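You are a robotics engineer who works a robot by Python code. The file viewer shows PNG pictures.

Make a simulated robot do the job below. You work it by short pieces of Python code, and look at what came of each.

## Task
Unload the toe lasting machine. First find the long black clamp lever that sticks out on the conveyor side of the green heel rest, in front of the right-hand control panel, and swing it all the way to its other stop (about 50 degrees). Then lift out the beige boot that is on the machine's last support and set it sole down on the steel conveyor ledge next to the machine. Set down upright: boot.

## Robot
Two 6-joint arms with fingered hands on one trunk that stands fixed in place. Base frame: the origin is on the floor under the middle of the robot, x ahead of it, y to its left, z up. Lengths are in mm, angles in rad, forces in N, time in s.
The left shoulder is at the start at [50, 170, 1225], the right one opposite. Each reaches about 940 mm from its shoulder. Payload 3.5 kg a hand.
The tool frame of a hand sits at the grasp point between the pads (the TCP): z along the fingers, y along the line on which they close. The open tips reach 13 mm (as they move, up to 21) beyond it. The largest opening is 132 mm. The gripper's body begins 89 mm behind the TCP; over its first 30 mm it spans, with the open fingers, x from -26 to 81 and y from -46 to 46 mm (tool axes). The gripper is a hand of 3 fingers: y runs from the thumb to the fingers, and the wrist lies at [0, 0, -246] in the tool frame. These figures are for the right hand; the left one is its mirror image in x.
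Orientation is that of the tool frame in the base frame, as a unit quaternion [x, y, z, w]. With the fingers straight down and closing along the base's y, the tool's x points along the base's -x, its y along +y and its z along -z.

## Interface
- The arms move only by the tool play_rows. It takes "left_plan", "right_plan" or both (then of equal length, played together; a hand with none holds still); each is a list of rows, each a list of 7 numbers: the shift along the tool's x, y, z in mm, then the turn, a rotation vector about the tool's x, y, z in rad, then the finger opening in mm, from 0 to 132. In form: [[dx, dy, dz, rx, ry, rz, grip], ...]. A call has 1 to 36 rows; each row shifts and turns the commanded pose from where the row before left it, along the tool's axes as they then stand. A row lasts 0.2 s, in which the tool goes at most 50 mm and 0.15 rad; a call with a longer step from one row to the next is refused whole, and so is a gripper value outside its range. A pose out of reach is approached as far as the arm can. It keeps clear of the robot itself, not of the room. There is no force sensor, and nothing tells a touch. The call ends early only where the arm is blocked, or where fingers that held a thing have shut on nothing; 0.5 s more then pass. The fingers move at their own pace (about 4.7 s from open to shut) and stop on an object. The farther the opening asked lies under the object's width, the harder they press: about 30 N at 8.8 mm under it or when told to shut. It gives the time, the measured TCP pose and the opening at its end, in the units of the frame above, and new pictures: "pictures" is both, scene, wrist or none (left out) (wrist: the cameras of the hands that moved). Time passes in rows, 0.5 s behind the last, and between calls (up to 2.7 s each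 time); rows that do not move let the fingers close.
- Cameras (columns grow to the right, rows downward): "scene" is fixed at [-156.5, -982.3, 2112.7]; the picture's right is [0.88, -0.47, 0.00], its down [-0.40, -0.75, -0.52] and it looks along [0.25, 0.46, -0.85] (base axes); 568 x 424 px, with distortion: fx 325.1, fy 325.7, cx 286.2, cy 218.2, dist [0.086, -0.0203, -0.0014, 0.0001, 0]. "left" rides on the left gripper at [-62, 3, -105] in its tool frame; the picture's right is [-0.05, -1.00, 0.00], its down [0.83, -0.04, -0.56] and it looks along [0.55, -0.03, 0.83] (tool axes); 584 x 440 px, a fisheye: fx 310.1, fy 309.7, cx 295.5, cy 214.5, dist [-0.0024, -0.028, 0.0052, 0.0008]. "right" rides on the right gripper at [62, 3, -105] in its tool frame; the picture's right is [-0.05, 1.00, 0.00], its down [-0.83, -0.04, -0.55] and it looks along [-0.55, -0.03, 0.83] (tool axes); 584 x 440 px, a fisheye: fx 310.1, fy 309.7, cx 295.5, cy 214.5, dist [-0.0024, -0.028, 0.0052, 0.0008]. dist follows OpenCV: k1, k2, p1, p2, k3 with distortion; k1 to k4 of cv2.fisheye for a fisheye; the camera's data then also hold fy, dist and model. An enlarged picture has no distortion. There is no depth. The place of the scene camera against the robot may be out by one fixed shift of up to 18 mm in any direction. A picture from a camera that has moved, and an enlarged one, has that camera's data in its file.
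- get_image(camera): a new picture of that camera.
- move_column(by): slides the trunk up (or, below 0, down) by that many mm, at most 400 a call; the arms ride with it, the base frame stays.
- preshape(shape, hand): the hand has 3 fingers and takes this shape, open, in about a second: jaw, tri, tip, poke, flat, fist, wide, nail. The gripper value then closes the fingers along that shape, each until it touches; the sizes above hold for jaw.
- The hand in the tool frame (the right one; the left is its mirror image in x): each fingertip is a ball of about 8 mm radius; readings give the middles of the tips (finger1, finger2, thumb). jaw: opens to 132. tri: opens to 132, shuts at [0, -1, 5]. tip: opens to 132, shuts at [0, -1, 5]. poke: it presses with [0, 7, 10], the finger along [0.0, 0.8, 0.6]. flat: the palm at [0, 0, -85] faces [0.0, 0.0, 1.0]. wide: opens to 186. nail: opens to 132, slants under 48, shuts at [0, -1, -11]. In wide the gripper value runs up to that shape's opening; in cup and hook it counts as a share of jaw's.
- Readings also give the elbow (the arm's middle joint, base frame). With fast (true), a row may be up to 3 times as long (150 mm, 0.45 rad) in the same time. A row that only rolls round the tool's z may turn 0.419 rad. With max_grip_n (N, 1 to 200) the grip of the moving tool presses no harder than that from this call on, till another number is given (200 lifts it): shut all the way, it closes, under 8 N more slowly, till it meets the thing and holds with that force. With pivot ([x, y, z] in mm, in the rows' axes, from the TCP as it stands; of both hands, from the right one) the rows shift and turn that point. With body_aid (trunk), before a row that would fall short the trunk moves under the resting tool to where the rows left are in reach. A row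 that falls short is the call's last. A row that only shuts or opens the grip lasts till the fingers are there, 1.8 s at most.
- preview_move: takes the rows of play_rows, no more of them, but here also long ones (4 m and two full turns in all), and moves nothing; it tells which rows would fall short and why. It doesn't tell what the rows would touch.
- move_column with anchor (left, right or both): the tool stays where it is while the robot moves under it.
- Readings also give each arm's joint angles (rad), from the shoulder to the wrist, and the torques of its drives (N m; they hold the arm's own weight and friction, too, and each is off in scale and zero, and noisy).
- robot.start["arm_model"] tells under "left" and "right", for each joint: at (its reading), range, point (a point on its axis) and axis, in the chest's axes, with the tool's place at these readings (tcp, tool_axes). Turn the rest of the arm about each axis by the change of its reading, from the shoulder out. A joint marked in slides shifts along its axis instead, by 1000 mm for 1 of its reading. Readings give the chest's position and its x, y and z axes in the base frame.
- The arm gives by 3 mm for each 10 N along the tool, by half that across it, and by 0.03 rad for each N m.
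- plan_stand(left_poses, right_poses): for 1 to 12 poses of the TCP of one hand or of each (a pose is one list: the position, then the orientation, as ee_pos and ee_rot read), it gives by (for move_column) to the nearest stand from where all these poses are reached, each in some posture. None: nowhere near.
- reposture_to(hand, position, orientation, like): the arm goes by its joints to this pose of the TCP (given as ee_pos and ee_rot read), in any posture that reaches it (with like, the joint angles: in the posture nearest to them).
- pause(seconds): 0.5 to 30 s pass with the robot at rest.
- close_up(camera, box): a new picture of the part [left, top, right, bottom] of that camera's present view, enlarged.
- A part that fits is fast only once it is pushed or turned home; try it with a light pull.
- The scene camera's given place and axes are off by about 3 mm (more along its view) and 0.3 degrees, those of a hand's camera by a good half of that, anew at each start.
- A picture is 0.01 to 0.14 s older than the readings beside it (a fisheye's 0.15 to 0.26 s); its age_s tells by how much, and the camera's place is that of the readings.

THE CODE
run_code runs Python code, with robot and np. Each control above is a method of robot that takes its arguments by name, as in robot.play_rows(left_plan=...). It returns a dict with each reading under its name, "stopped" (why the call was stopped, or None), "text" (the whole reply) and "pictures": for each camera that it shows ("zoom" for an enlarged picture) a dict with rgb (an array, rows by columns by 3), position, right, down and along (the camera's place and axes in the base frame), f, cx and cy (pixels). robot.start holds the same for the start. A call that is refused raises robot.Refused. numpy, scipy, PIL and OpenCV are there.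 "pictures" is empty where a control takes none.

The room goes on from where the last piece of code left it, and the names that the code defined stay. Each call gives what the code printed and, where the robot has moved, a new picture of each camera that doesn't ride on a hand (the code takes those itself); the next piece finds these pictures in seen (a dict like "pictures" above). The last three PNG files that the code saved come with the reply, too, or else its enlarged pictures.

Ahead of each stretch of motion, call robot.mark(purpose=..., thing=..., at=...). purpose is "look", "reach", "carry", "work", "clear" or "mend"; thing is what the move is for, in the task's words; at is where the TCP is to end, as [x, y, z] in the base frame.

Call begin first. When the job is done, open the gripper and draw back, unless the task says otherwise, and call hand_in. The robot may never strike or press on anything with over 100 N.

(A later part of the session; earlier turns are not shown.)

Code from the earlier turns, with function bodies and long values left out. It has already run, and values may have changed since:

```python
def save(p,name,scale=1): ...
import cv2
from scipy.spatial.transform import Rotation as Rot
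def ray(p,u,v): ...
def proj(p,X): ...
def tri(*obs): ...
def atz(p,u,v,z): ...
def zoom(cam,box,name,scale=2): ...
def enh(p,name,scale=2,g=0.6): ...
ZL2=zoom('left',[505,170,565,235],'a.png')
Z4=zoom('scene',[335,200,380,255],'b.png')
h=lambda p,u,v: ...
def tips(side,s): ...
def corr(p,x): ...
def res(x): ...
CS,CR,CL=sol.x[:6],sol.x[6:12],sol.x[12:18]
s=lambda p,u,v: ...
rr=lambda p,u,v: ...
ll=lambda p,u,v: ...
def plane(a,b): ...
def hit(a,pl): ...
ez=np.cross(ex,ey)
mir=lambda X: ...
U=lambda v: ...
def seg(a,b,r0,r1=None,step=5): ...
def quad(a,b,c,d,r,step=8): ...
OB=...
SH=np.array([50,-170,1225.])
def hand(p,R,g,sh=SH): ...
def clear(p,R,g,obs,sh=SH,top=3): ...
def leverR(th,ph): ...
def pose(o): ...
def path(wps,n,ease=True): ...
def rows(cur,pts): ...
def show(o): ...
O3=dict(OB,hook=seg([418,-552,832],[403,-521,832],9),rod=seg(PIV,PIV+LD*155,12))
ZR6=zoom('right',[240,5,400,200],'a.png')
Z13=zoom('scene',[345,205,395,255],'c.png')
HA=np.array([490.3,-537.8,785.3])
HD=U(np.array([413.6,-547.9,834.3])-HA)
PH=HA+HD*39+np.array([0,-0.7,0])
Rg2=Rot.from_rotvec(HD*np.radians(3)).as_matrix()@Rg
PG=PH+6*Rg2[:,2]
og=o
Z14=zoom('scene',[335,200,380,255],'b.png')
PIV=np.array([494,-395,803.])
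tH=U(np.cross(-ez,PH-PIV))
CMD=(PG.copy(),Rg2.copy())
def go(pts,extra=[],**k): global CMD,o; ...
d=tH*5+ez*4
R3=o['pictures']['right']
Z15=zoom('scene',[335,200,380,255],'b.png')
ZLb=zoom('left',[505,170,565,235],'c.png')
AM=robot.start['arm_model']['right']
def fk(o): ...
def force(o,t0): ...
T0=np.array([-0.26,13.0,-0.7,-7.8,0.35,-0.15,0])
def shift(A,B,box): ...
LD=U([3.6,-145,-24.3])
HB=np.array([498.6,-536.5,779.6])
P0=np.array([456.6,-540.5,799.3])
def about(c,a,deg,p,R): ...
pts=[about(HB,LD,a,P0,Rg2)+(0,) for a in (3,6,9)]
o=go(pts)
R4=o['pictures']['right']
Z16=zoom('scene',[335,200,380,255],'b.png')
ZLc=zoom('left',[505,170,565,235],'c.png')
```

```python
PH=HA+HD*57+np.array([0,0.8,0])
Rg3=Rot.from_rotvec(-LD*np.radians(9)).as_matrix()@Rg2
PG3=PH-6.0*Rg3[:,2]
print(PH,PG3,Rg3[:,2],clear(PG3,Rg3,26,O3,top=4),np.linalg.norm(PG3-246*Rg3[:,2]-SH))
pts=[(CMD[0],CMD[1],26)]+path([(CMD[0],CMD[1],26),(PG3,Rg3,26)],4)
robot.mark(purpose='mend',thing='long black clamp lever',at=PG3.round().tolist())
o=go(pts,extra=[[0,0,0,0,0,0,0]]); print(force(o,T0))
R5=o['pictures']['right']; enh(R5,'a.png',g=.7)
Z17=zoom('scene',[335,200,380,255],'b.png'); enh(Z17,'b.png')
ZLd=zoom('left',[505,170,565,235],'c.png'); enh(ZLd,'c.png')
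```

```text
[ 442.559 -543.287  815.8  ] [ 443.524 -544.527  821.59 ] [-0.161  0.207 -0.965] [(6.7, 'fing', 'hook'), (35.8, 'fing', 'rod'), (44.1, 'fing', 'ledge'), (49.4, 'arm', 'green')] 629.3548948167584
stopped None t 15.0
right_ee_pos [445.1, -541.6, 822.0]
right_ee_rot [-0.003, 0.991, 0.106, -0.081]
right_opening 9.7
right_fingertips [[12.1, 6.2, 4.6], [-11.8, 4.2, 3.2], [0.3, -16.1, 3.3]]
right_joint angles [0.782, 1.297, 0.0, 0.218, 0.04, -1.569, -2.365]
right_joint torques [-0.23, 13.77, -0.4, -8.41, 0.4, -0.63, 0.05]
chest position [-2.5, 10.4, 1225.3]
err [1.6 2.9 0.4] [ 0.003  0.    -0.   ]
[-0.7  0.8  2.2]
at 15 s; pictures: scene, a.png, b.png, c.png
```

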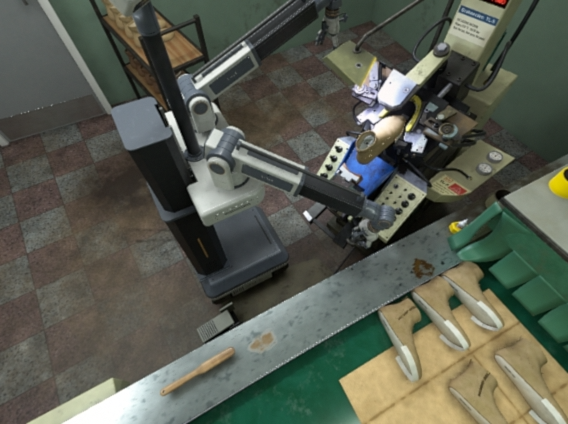

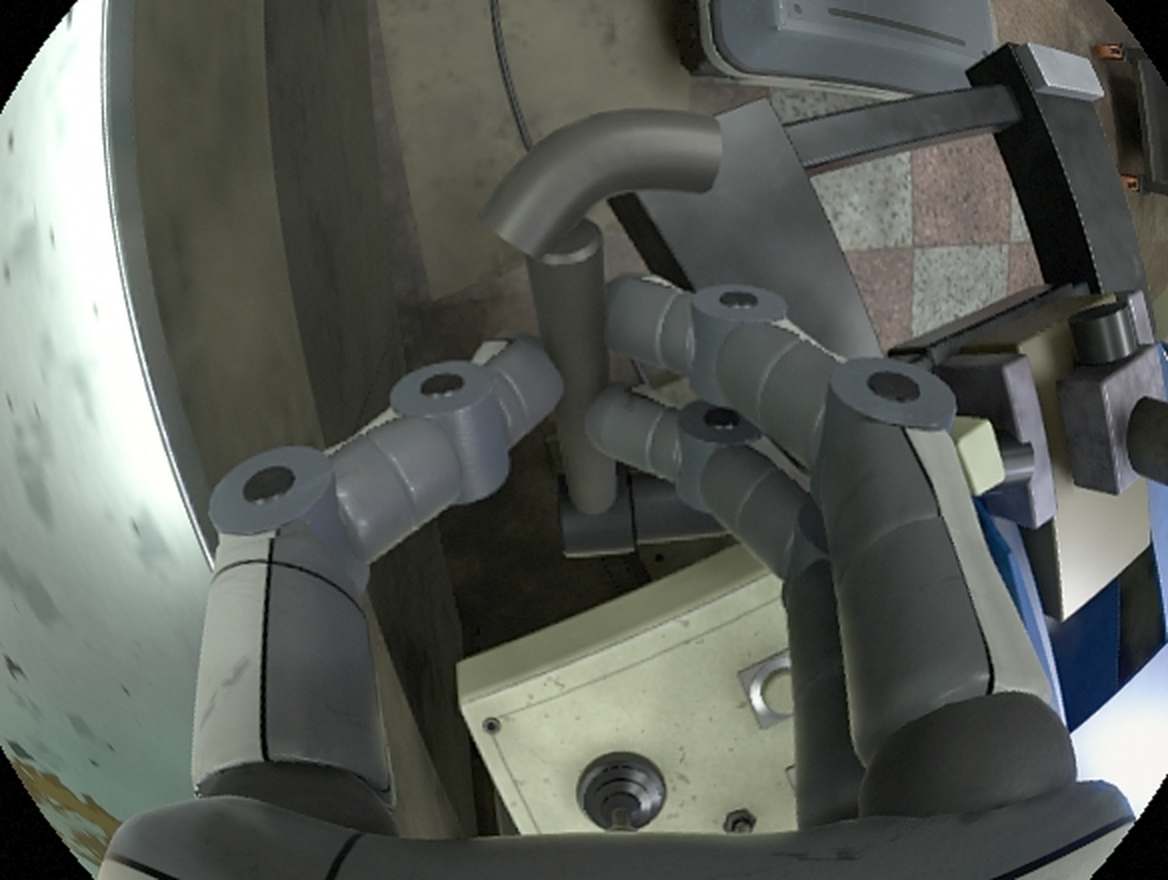

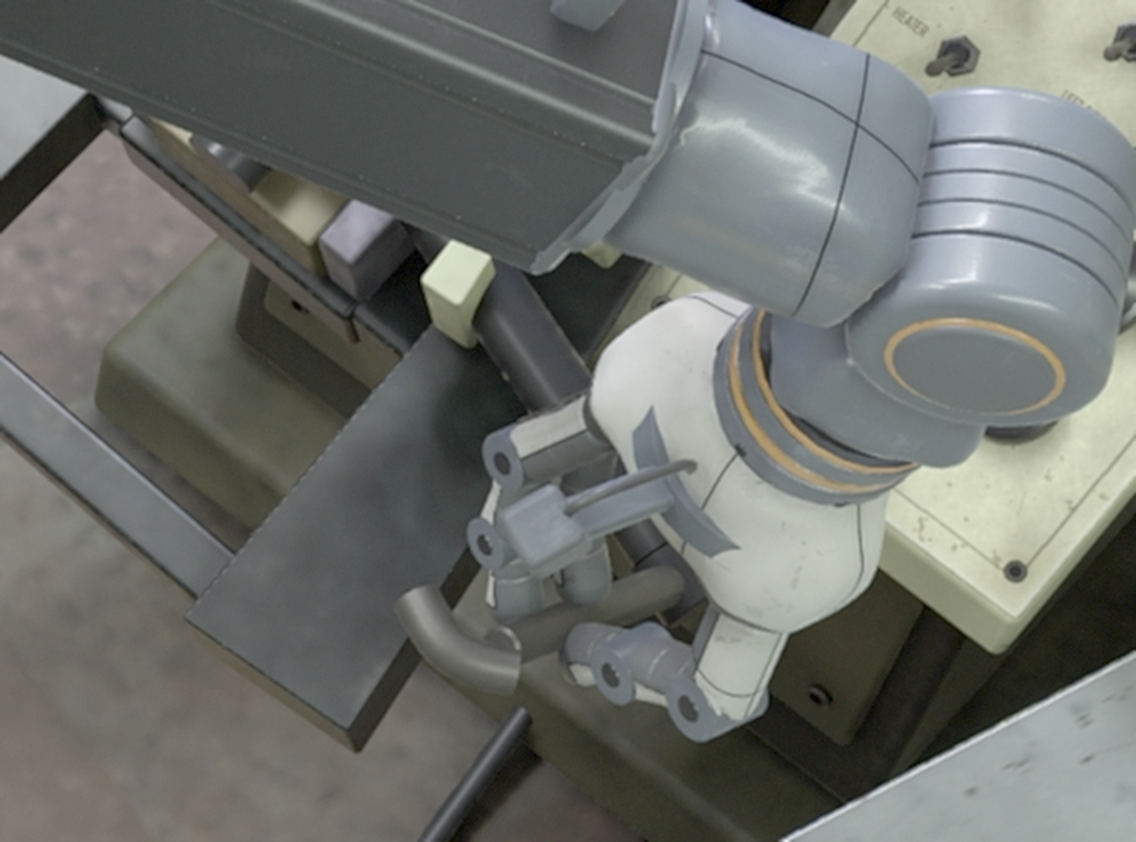

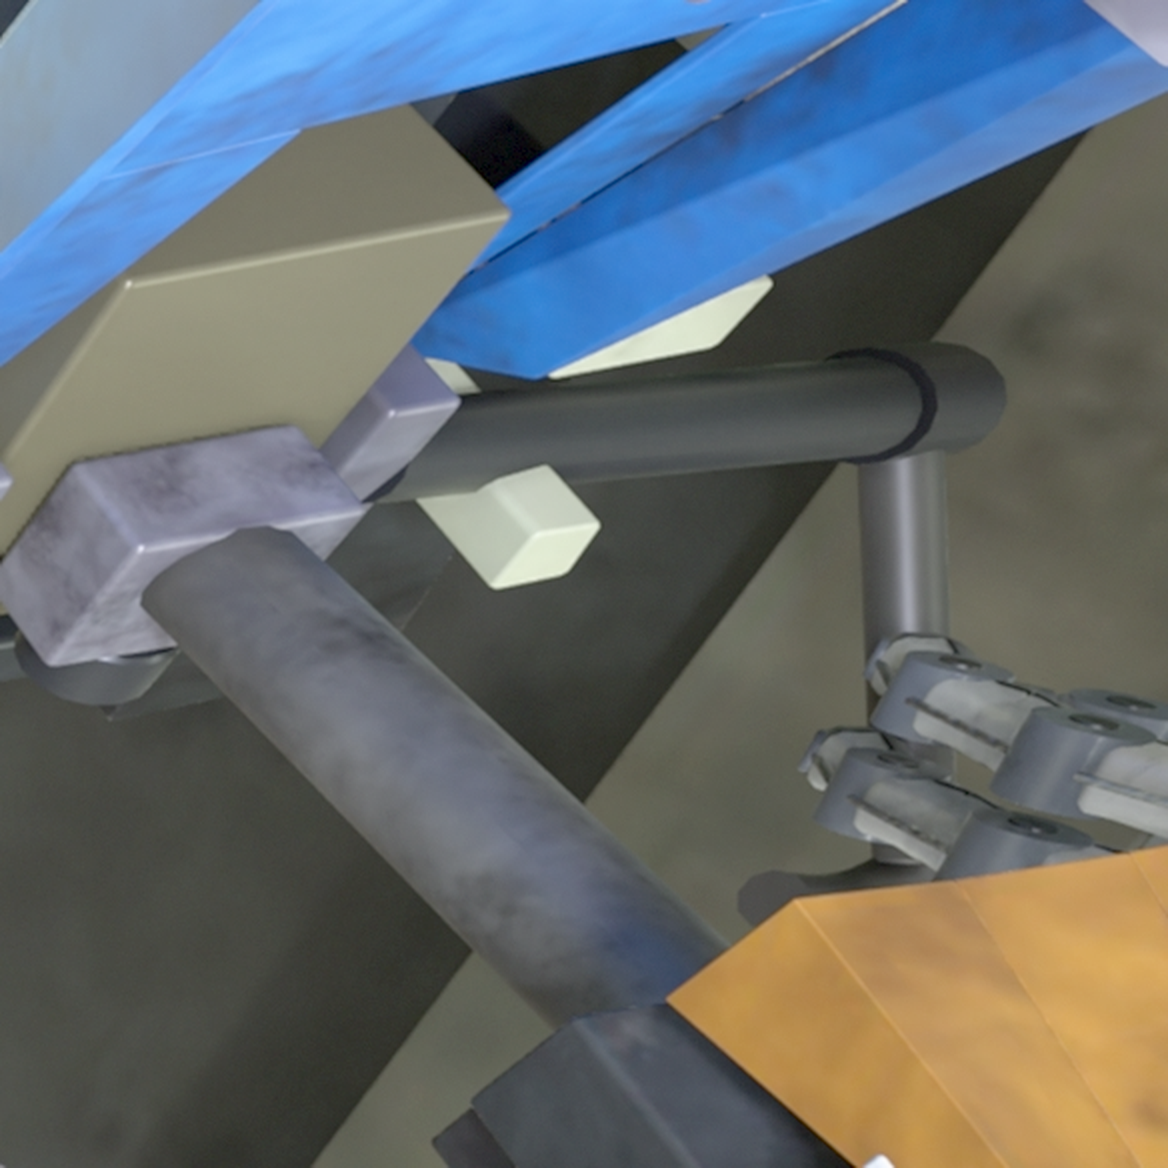

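```python
CMD=(CMD[0]+np.array([1.2,2.9,0.6]),CMD[1])
d=np.array([-5,0.3,-5.])
pts=[(CMD[0]+d*k,Rot.from_rotvec(LD*np.radians(3*k)).as_matrix()@CMD[1],0) for k in (.5,1)]
robot.mark(purpose='work',thing='long black clamp lever',at=pts[-1][0].round().tolist())
o=go(pts); print(force(o,T0))
def look():
    global Rn,Zn,Ln
    Rn=o['pictures']['right']; enh(Rn,'a.png',g=.7)
    Zn=zoom('scene',[335,200,380,255],'b.png'); enh(Zn,'b.png')
    Ln=zoom('left',[505,170,565,235],'c.png'); enh(Ln,'c.png')
look()
```

```text
stopped None t 15.7
right_ee_pos [443.8, -542.1, 821.3]
right_ee_rot [-0.001, 0.993, 0.106, -0.054]
right_opening 9.6
right_fingertips [[12.1, 6.2, 4.6], [-11.8, 4.2, 3.2], [0.3, -15.1, 3.7]]
right_joint angles [0.799, 1.293, 0.0, 0.209, 0.075, -1.531, -2.386]
right_joint torques [1.76, 5.5, -0.55, -13.61, -0.59, -1.78, 0.1]
chest position [-2.3, 10.7, 1225.6]
err [ 4.1 -0.8  4.1] [ 0.001 -0.001 -0.001]
[-8.4  3.7 -7.2]
at 16 s; pictures: scene, a.png, b.png, c.png
```

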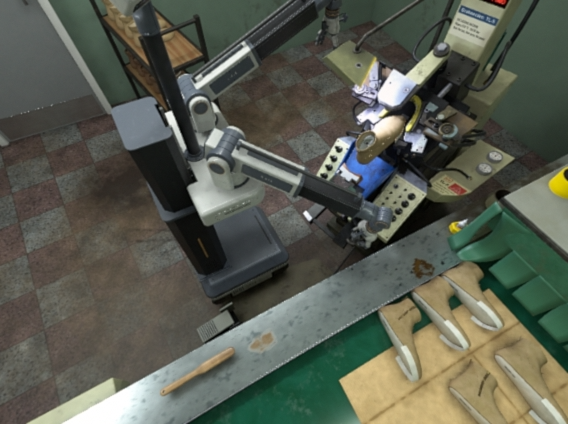

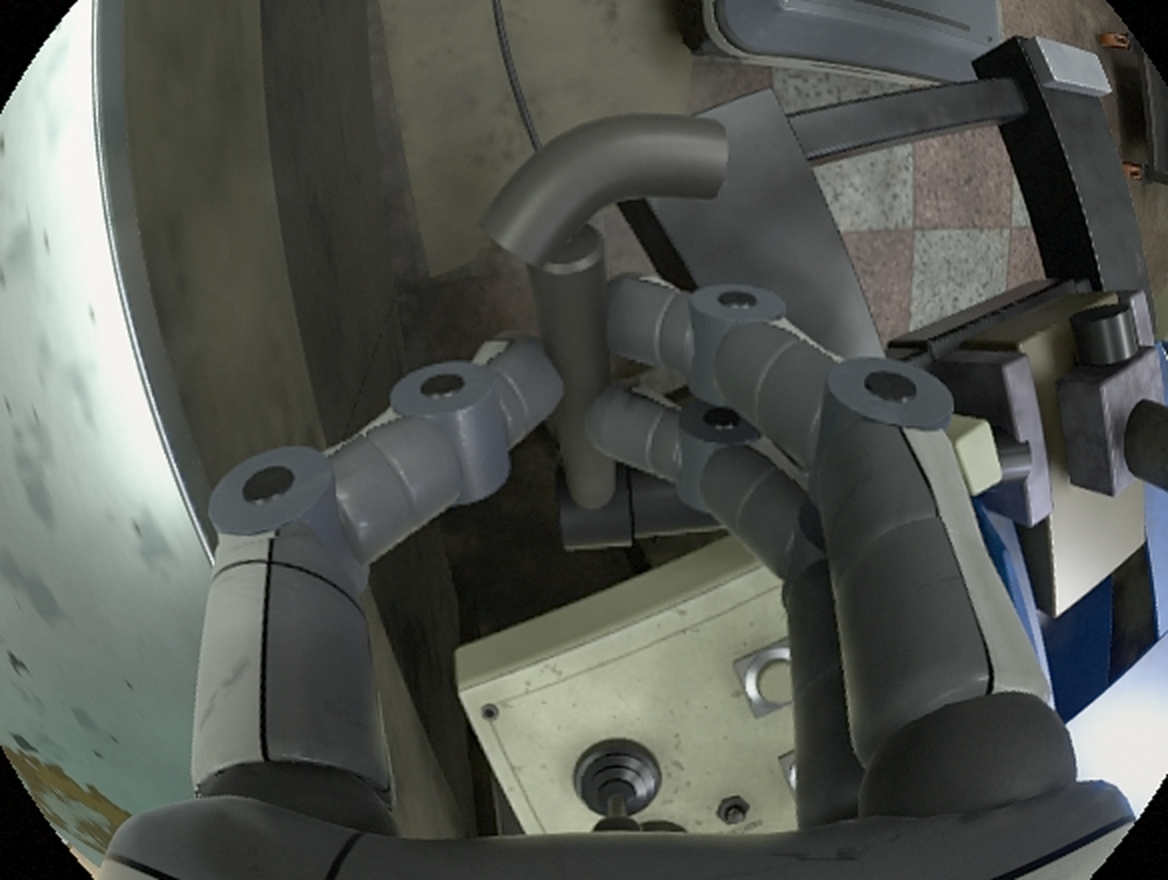

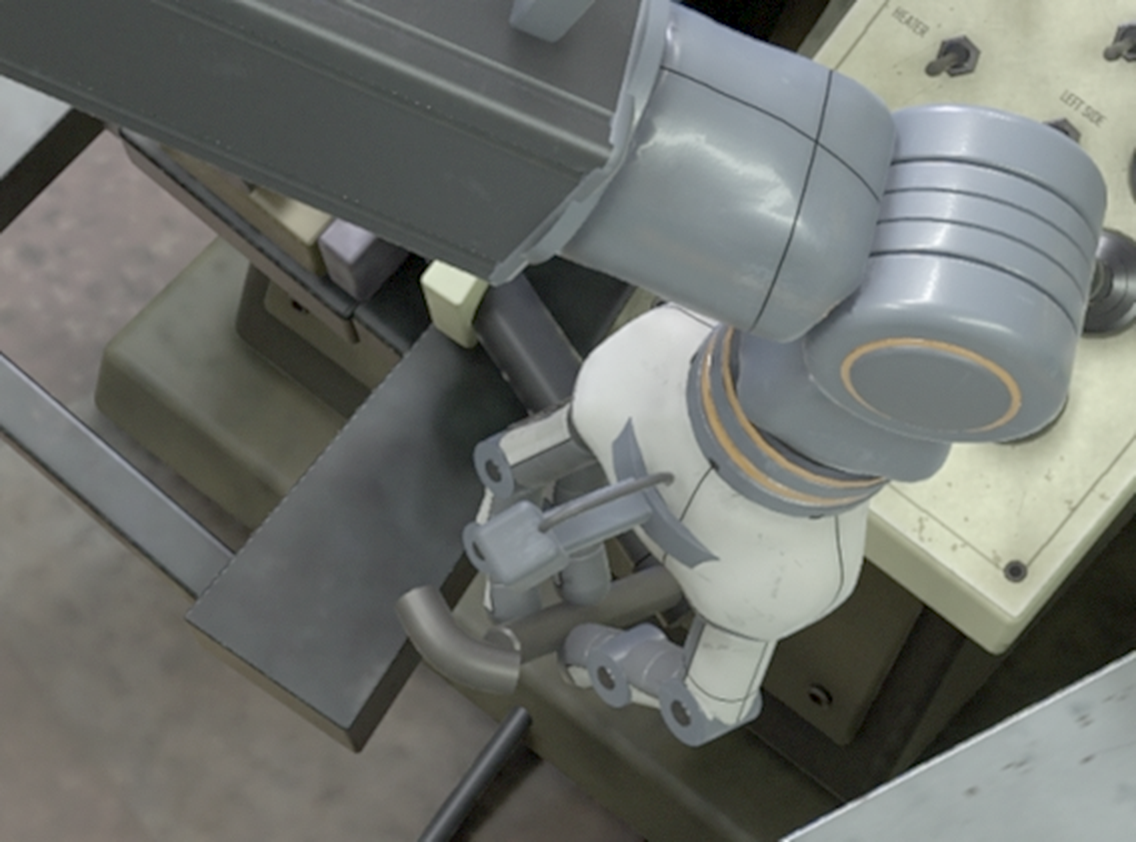

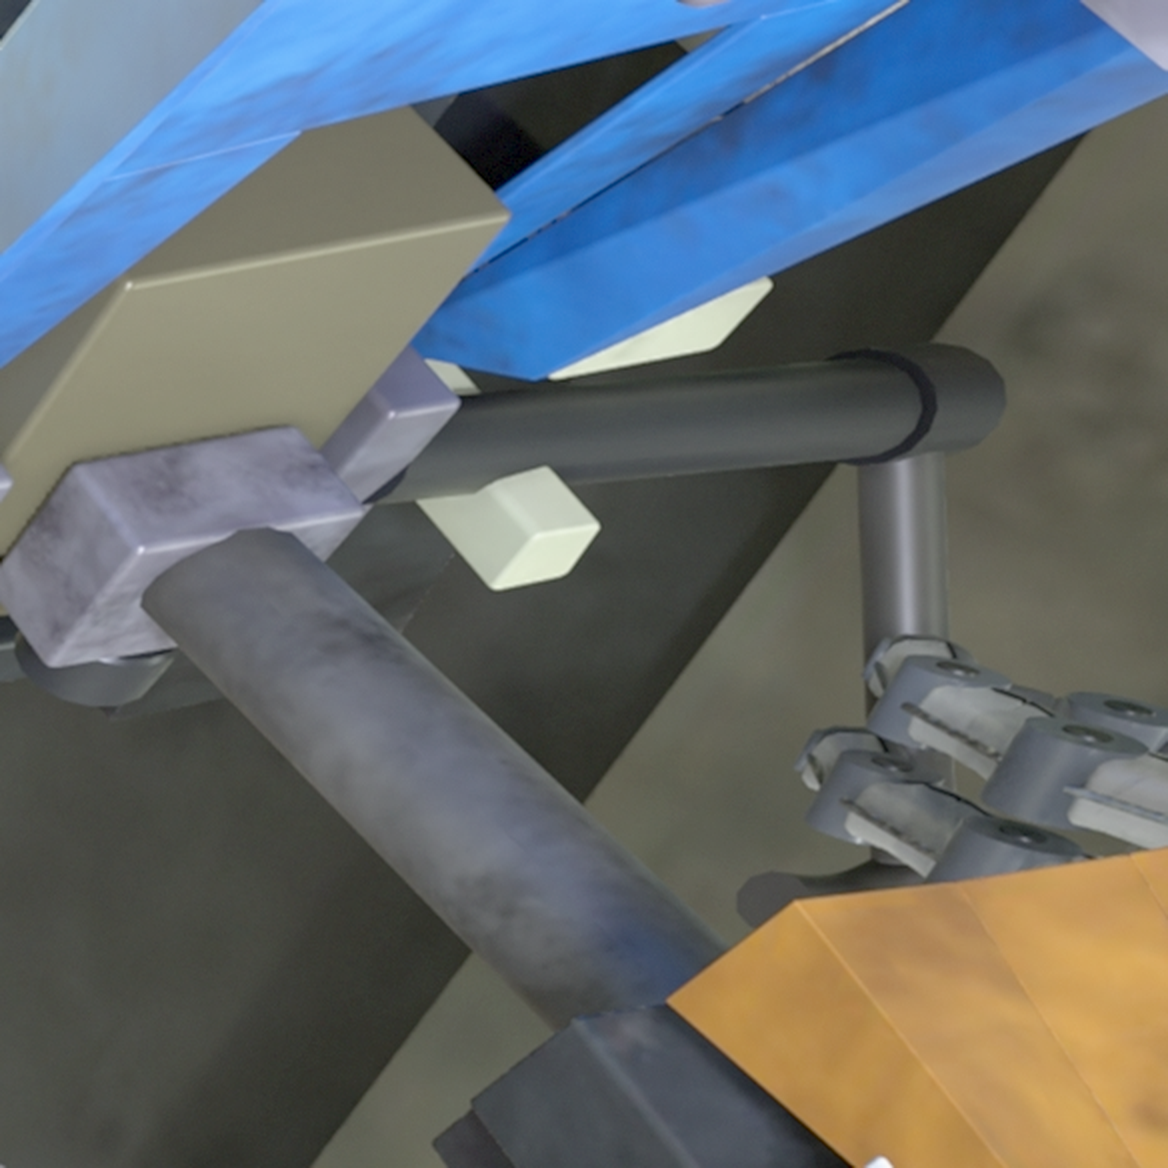

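```python
Z18=Zn
for nm,B in (('grip',Z14),('up',Z15),('regrip',Z17),('down',Z18)): print(nm,shift(Z4,B,(385,580,436,660)),shift(Z4,B,(385,580,460,680)),shift(Z4,B,(485,340,540,420)),shift(Z4,B,(415,290,470,350)))
print(shift(Z17,Z18,(385,580,460,690)),shift(Z17,Z18,(436,640,540,700)),shift(Z17,Z18,(170,590,370,760)))
for i in range(3):
    B=robot.close_up(camera='scene',box=[335,200,380,255]); print(shift(Z17,B['pictures']['zoom'],(385,580,460,690)),B.get('right_joint torques'))
```

```text
grip (array([-0.062,  0.017], dtype=float32), 0.986) (array([-0.453,  0.248], dtype=float32), 0.966) (array([-0.161,  0.119], dtype=float32), 0.993) (array([7.266, 9.806], dtype=float32), 0.517)
up (array([ 0.008, -0.037], dtype=float32), 0.985) (array([-0.978,  0.447], dtype=float32), 0.838) (array([-0.185,  0.058], dtype=float32), 0.993) (array([-3.945, 15.236], dtype=float32), 0.675)
regrip (array([-0.033, -0.087], dtype=float32), 0.983) (array([-0.269,  0.063], dtype=float32), 0.981) (array([-1.749, -2.419], dtype=float32), 0.959) (array([-0.115, -0.193], dtype=float32), 0.979)
down (array([-0.178,  0.076], dtype=float32), 0.984) (array([-0.401,  0.194], dtype=float32), 0.98) (array([-1.516, -2.142], dtype=float32), 0.975) (array([-0.085, -0.161], dtype=float32), 0.978)
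(array([-0.131,  0.129], dtype=float32), 0.998) (array([-0.202,  0.164], dtype=float32), 0.993) (array([ 0.013, -0.003], dtype=float32), 0.999)
(array([-0.146,  0.158], dtype=float32), 0.998) None
(array([-0.151,  0.15 ], dtype=float32), 0.998) None
(array([-0.147,  0.154], dtype=float32), 0.998) None
at 16 s; pictures: 054_zoom.png, 055_zoom.png, 056_zoom.png
```

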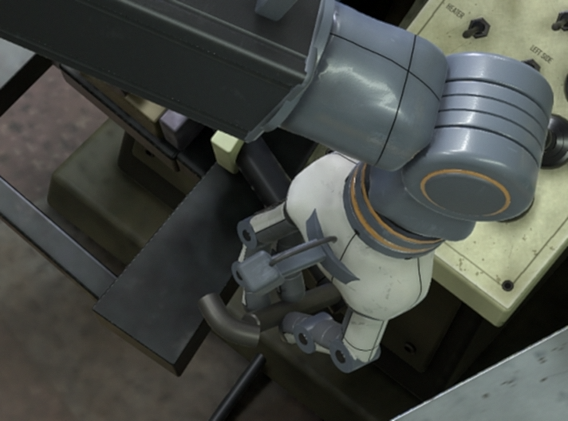

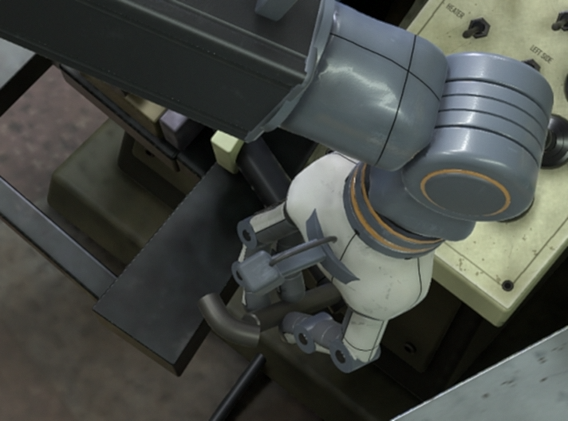

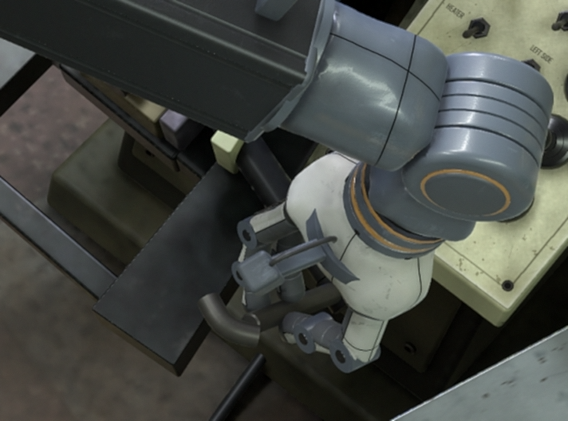

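```python
print('shaft',shift(Z17,Z18,(476,325,540,410)))
o2=robot.pause(seconds=1.0); show(o2); print(force(o2,T0))
B=zoom('scene',[335,200,380,255],'b.png',1); print(shift(Z17,B,(385,580,460,690)),shift(Z18,B,(385,580,530,700)))
```

```text
shaft (array([ 0.002, -0.014], dtype=float32), 0.999)
stopped None t 16.7
right_ee_pos [443.8, -542.1, 821.3]
right_ee_rot [-0.001, 0.993, 0.106, -0.054]
right_opening 9.7
right_fingertips [[12.1, 6.2, 4.6], [-11.8, 4.2, 3.2], [0.3, -15.1, 3.7]]
right_joint angles [0.799, 1.295, 0.0, 0.209, 0.075, -1.532, -2.386]
right_joint torques [1.9, 5.52, -0.52, -13.3, -0.89, -1.82, 0.08]
chest position [-3.4, 9.9, 1225.4]
[-9.   3.2 -7.2]
(array([-0.136,  0.136], dtype=float32), 0.998) (array([-0.032, -0.016], dtype=float32), 0.999)
at 17 s; pictures: scene, b.png
```

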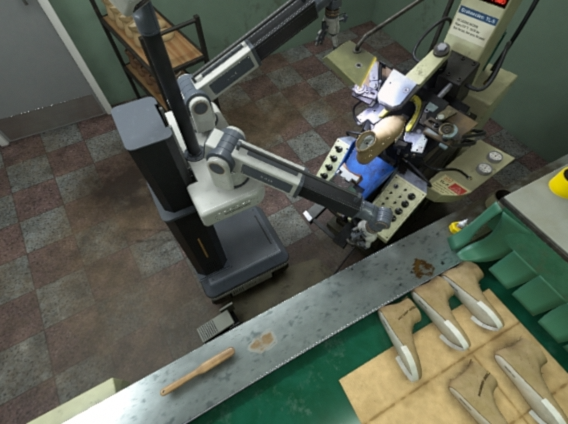

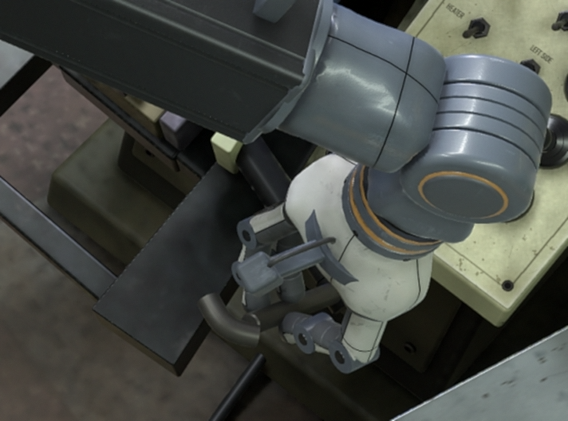

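```python
PN=np.array([444.5,-541.9,821.8]); RN=Rg3.copy()
TIP=PN+RN[:,2]*5
def lev(a,b,lean=0):
    tip,_=about(HB,-LD,a,TIP,RN)
    R=Rot.from_rotvec(-LD*np.radians(b)).as_matrix()@RN
    hd=Rot.from_rotvec(-LD*np.radians(a)).as_matrix()@HD
    R=Rot.from_rotvec(hd*np.radians(lean)).as_matrix()@R
    return (tip-5*R[:,2],R,0)
for a,b in [(12,8),(30,14),(50,12),(54,10)]:
    p,R,_=lev(a,b); print(a,b,p.round(),(p-246*R[:,2]).round(),round(np.linalg.norm(p-246*R[:,2]-SH)),clear(p,R,40,OB))
pts=[lev(0,0),lev(4,3),lev(8,6),lev(12,8)]
robot.mark(purpose='work',thing='long black clamp lever',at=lev(50,12)[0].round().tolist())
o=go(pts); print(force(o,T0)); look()
```

```text
12 8 [ 454. -543.  832.] [ 527. -592. 1062.] 658 [(43.2, 'fing', 'ledge'), (43.3, 'arm', 'green'), (65.4, 'arm', 'heel')]
30 14 [ 472. -545.  844.] [ 569. -592. 1065.] 687 [(44.5, 'arm', 'green'), (47.6, 'fing', 'ledge'), (53.2, 'arm', 'heel')]
50 12 [ 494. -545.  850.] [ 583. -593. 1074.] 697 [(49.3, 'fing', 'ctrl'), (50.1, 'fing', 'ledge'), (52.5, 'arm', 'green')]
54 10 [ 498. -545.  850.] [ 579. -593. 1077.] 694 [(46.9, 'fing', 'ctrl'), (50.4, 'fing', 'ledge'), (54.8, 'arm', 'green')]
stopped None t 17.9
right_ee_pos [452.7, -542.7, 830.7]
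right_ee_rot [-0.006, 0.983, 0.106, -0.152]
right_opening 9.0
right_fingertips [[12.1, 6.2, 4.6], [-12.3, 3.8, 4.2], [0.3, -15.1, 3.7]]
right_joint angles [0.735, 1.311, 0.0, 0.248, -0.045, -1.686, -2.316]
right_joint torques [-1.41, 18.43, -0.54, -6.87, 0.41, -0.31, 0.05]
chest position [-3.8, 9.4, 1225.3]
err [-1.5  0.7 -1.4] [ 0.008  0.004 -0.003]
[ 2.8 -0.9  8. ]
at 18 s; pictures: scene, a.png, b.png, c.png
```

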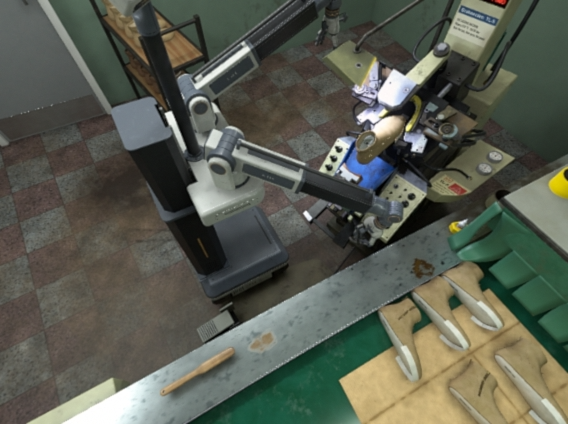

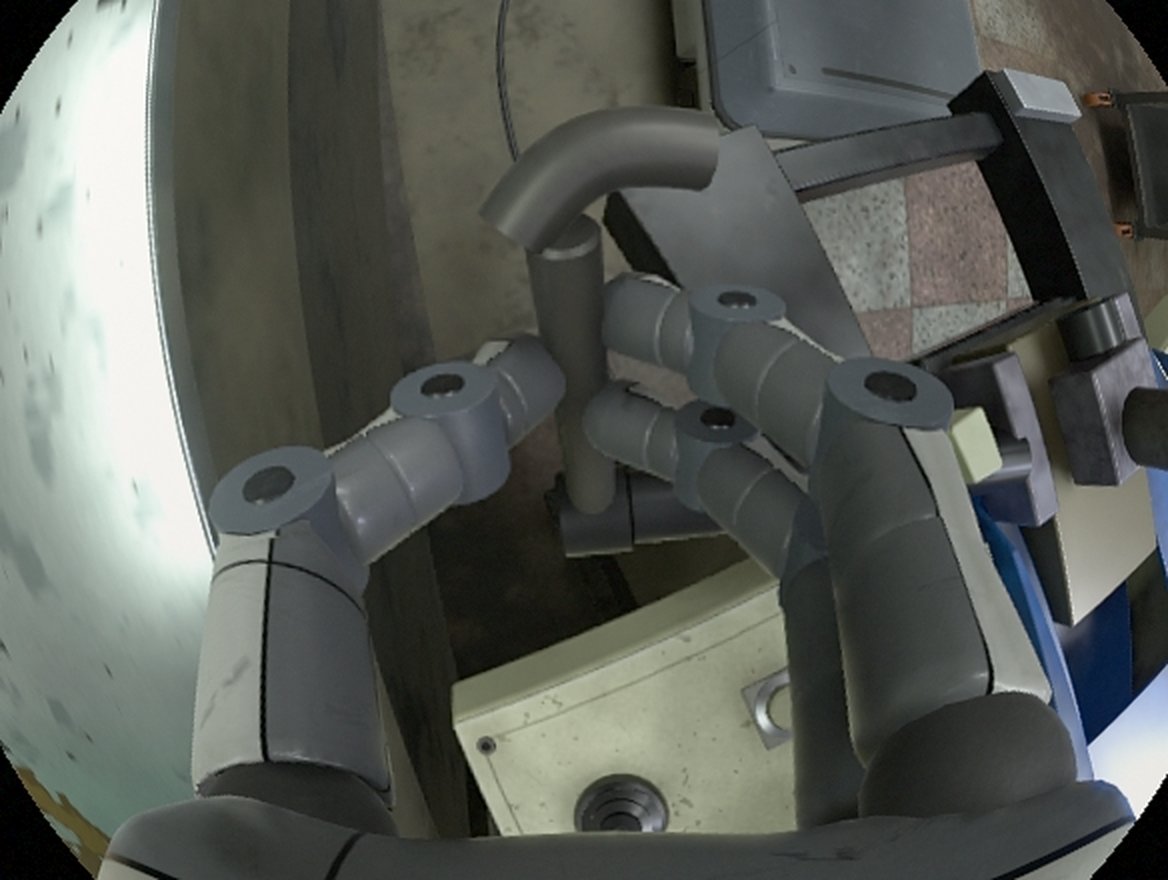

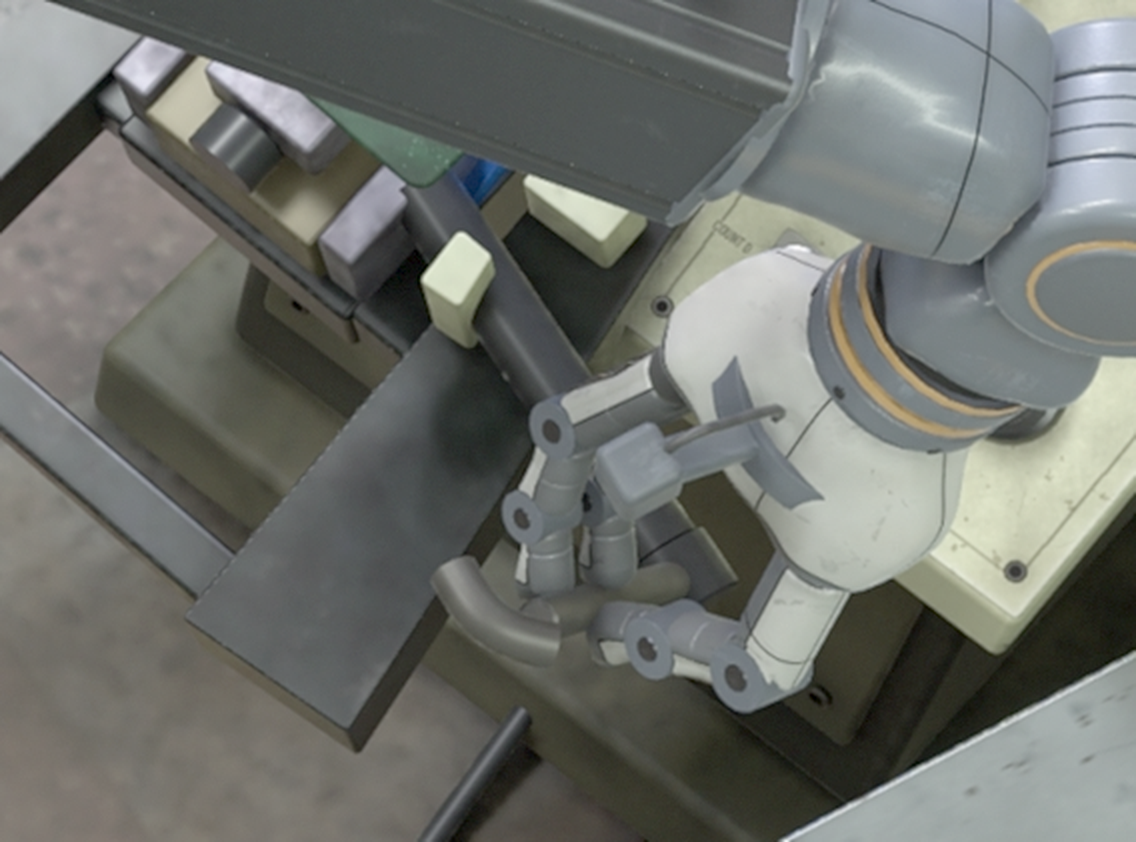

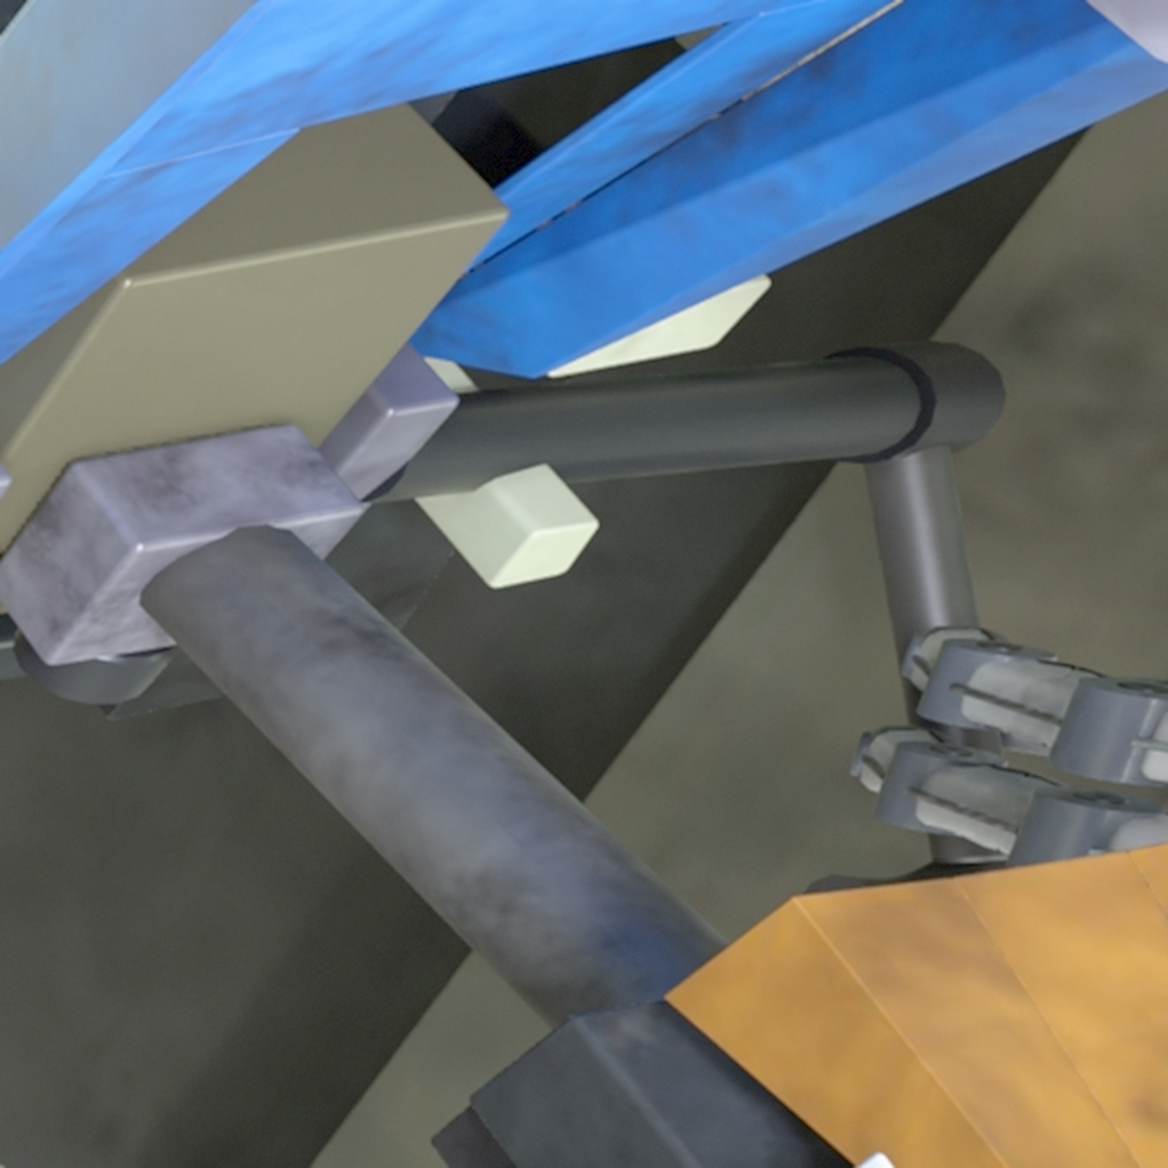

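```python
CAP=np.array([413.6,-547.9,834.3]); HOOK=tri(s(Z4,415,598),ll(ZL2,770,897))[0]
def ang(P,X,uv,uv0):
    A=np.arange(-5,70,.1); Q=np.array([about(HB,-LD,a,X,np.eye(3))[0] for a in A]); pr=proj(corr(P,CS),Q)*2+.5
    pr+=np.array(uv0)-(proj(corr(P,CS),X)[0]*2+.5); e=np.linalg.norm(pr-uv,axis=1); return A[e.argmin()].round(1),e.min().round(1)
print(ang(Zn,HOOK,(451,567),(415,598)))
pts=[lev(17,10),lev(23,12),lev(29,13,1),lev(35,14,2),lev(41,14,3),lev(46,14,3.5)]
for p,R,_ in pts: print(p.round(),(p-246*R[:,2]).round(),round(np.linalg.norm(p-246*R[:,2]-SH)),clear(p,R,40,OB))
pv=robot.preview_move(right_plan=rows(CMD,pts))['text']; print(pv)
if pv.startswith('every row'):
    o=go(pts); print(force(o,T0)); look()
```

```text
(np.float64(8.7), np.float64(1.8))
[ 459. -544.  836.] [ 540. -592. 1063.] 667 [(43.2, 'arm', 'green'), (44.7, 'fing', 'ledge'), (61.4, 'arm', 'heel')]
[ 465. -544.  840.] [ 554. -592. 1064.] 676 [(43.7, 'arm', 'green'), (46.0, 'fing', 'ledge'), (57.4, 'arm', 'heel')]
[ 471. -545.  843.] [ 564. -589. 1067.] 681 [(45.0, 'arm', 'green'), (47.6, 'fing', 'ledge'), (53.8, 'arm', 'heel')]
[ 477. -545.  846.] [ 574. -586. 1068.] 687 [(46.2, 'arm', 'green'), (48.8, 'fing', 'ledge'), (50.4, 'arm', 'heel')]
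[ 484. -545.  848.] [ 581. -584. 1071.] 691 [(47.8, 'arm', 'green'), (49.1, 'arm', 'heel'), (49.8, 'fing', 'ledge')]
[ 489. -545.  849.] [ 587. -584. 1072.] 695 [(48.3, 'arm', 'heel'), (49.1, 'arm', 'green'), (50.3, 'fing', 'ledge')]
every row is in reach
right fingertips at the last pose, as now bent (base frame): [[476.0, -539.0, 851.0], [499.0, -539.0, 842.0], [489.0, -560.0, 844.0]]
stopped stopped in row 6 (right hand): the held thing left the tool; the commanded pose is now the measured one t 19.6
right_ee_pos [487.4, -542.0, 850.0]
right_ee_rot [-0.041, 0.975, 0.09, -0.199]
right_opening 0.0
right_fingertips [[12.1, 3.1, 5.6], [-12.7, 3.7, 5.4], [0.2, -8.8, 3.7]]
right_joint angles [0.665, 1.34, 0.0, 0.281, -0.115, -1.773, -2.32]
right_joint torques [-0.21, 14.49, -0.54, 130.03, 0.09, -0.41, 0.05]
chest position [-3.6, 9.7, 1225.4]
err [-2.   3.2  0.7] [ 0.005 -0.001  0.004]
[ 21.8 -18.3  -7.8]
at 20 s; pictures: scene, a.png, b.png, c.png
```

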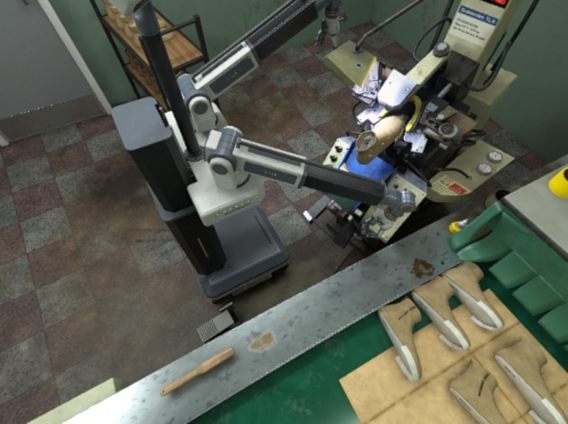

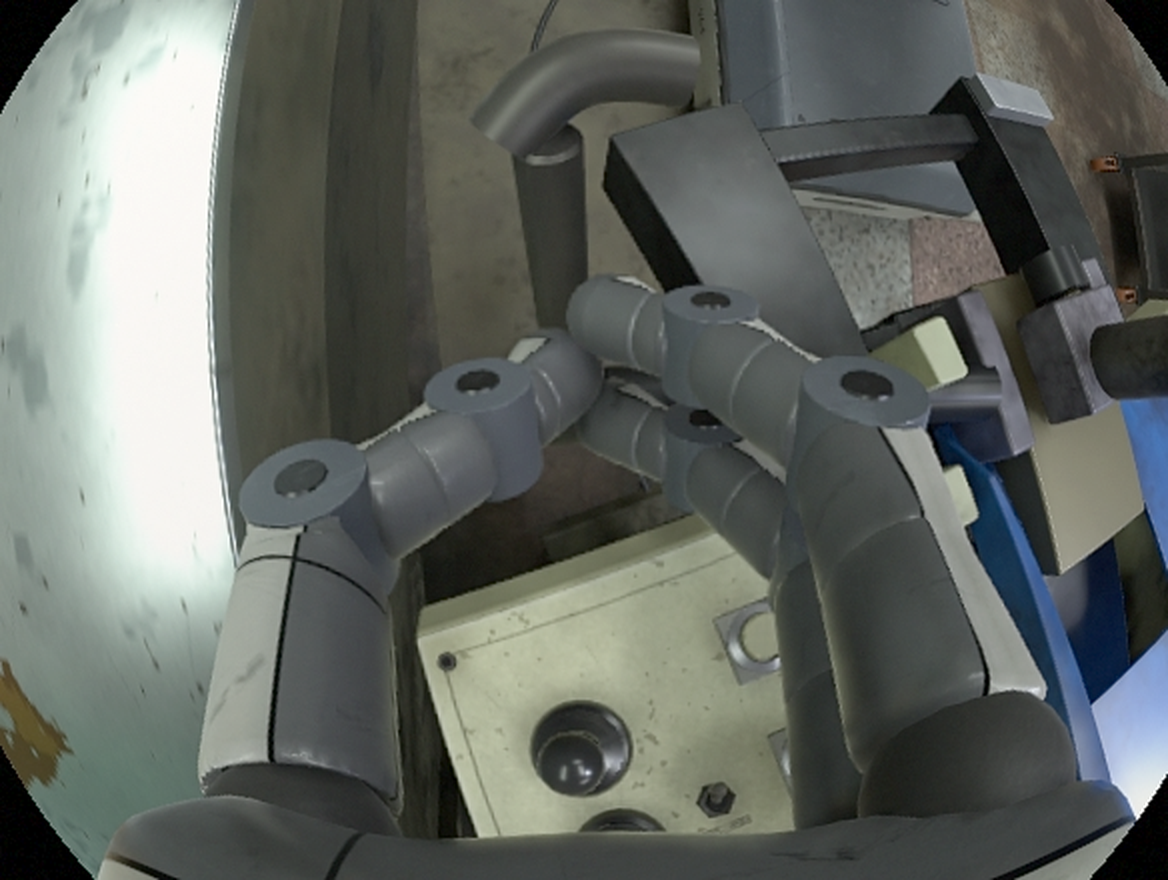

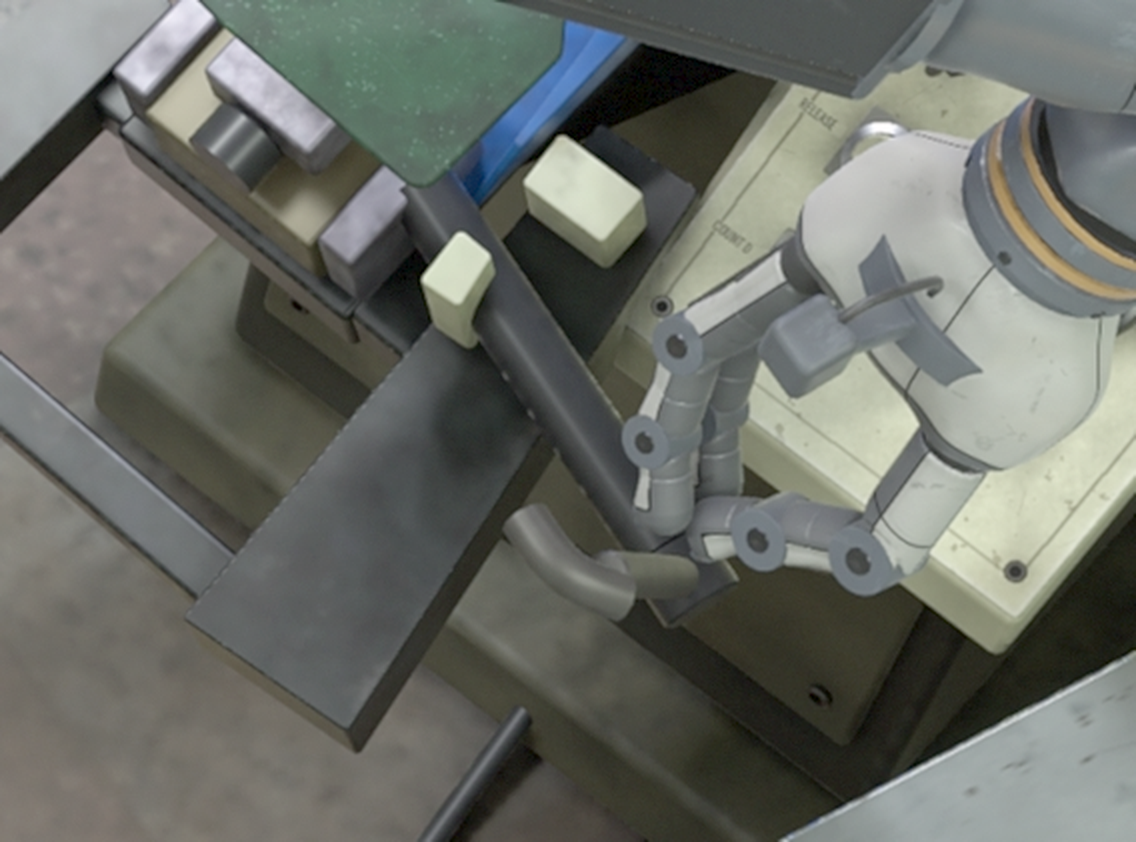

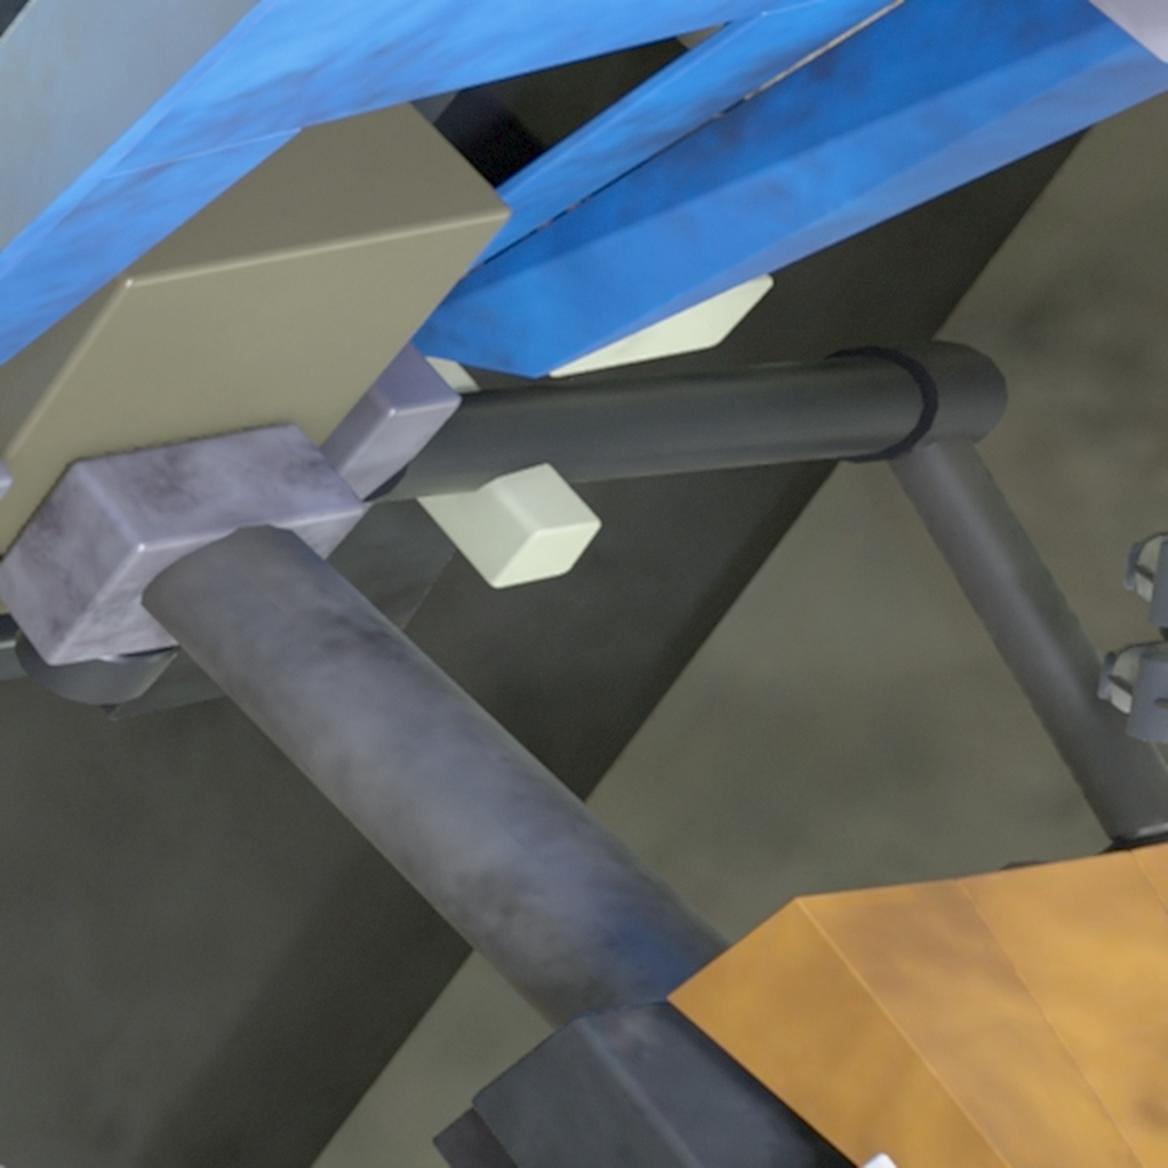

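```python
CMD=pose(o)
print(ang(Zn,HOOK,(523,514),(415,598)))
ZR8=zoom('right',[220,5,370,150],'a.png'); enh(ZR8,'a.png',g=.6)
hk=[tri(s(Zn,*a),h(Rn,*b)) for a,b in [((628,597),(503,137)),((572,575),(580,70)),((523,514),(697,70))]]
print(hk)
hk0=[tri(s(Z13,*a),h(ZR6,*b)) for a,b in [((305,660),(340,426)),((240,640),(480,262)),((195,575),(685,240))]]
print(hk0)
tC=np.cross(-LD,HD)
for X,_ in hk0: print(((X-HB)@np.c_[HD,tC,-LD]).round(1), about(HB,-LD,25,X,np.eye(3))[0].round(1))
```

```text
(np.float64(23.1), np.float64(2.2))
[(array([ 440. , -560.8,  865.7]), [0.8, 0.8]), (array([ 428.4, -548.6,  869.8]), [1.1, 1.1]), (array([ 426.8, -527.5,  871.5]), [0.2, 0.2])]
[(array([ 411.2, -558.1,  838.3]), [0.1, 0.1]), (array([ 399.8, -544.5,  838. ]), [0.9, 0.9]), (array([ 399.7, -524.5,  839.2]), [0.0, 0.0])]
[107.    3.6  -9.5] [ 445.4 -562.4  869.3]
[114.9  -4.5   4.2] [ 433.9 -549.7  873.8]
[113.4  -6.1  24.1] [ 432.9 -529.7  875.1]
at 20 s; pictures: a.png
```

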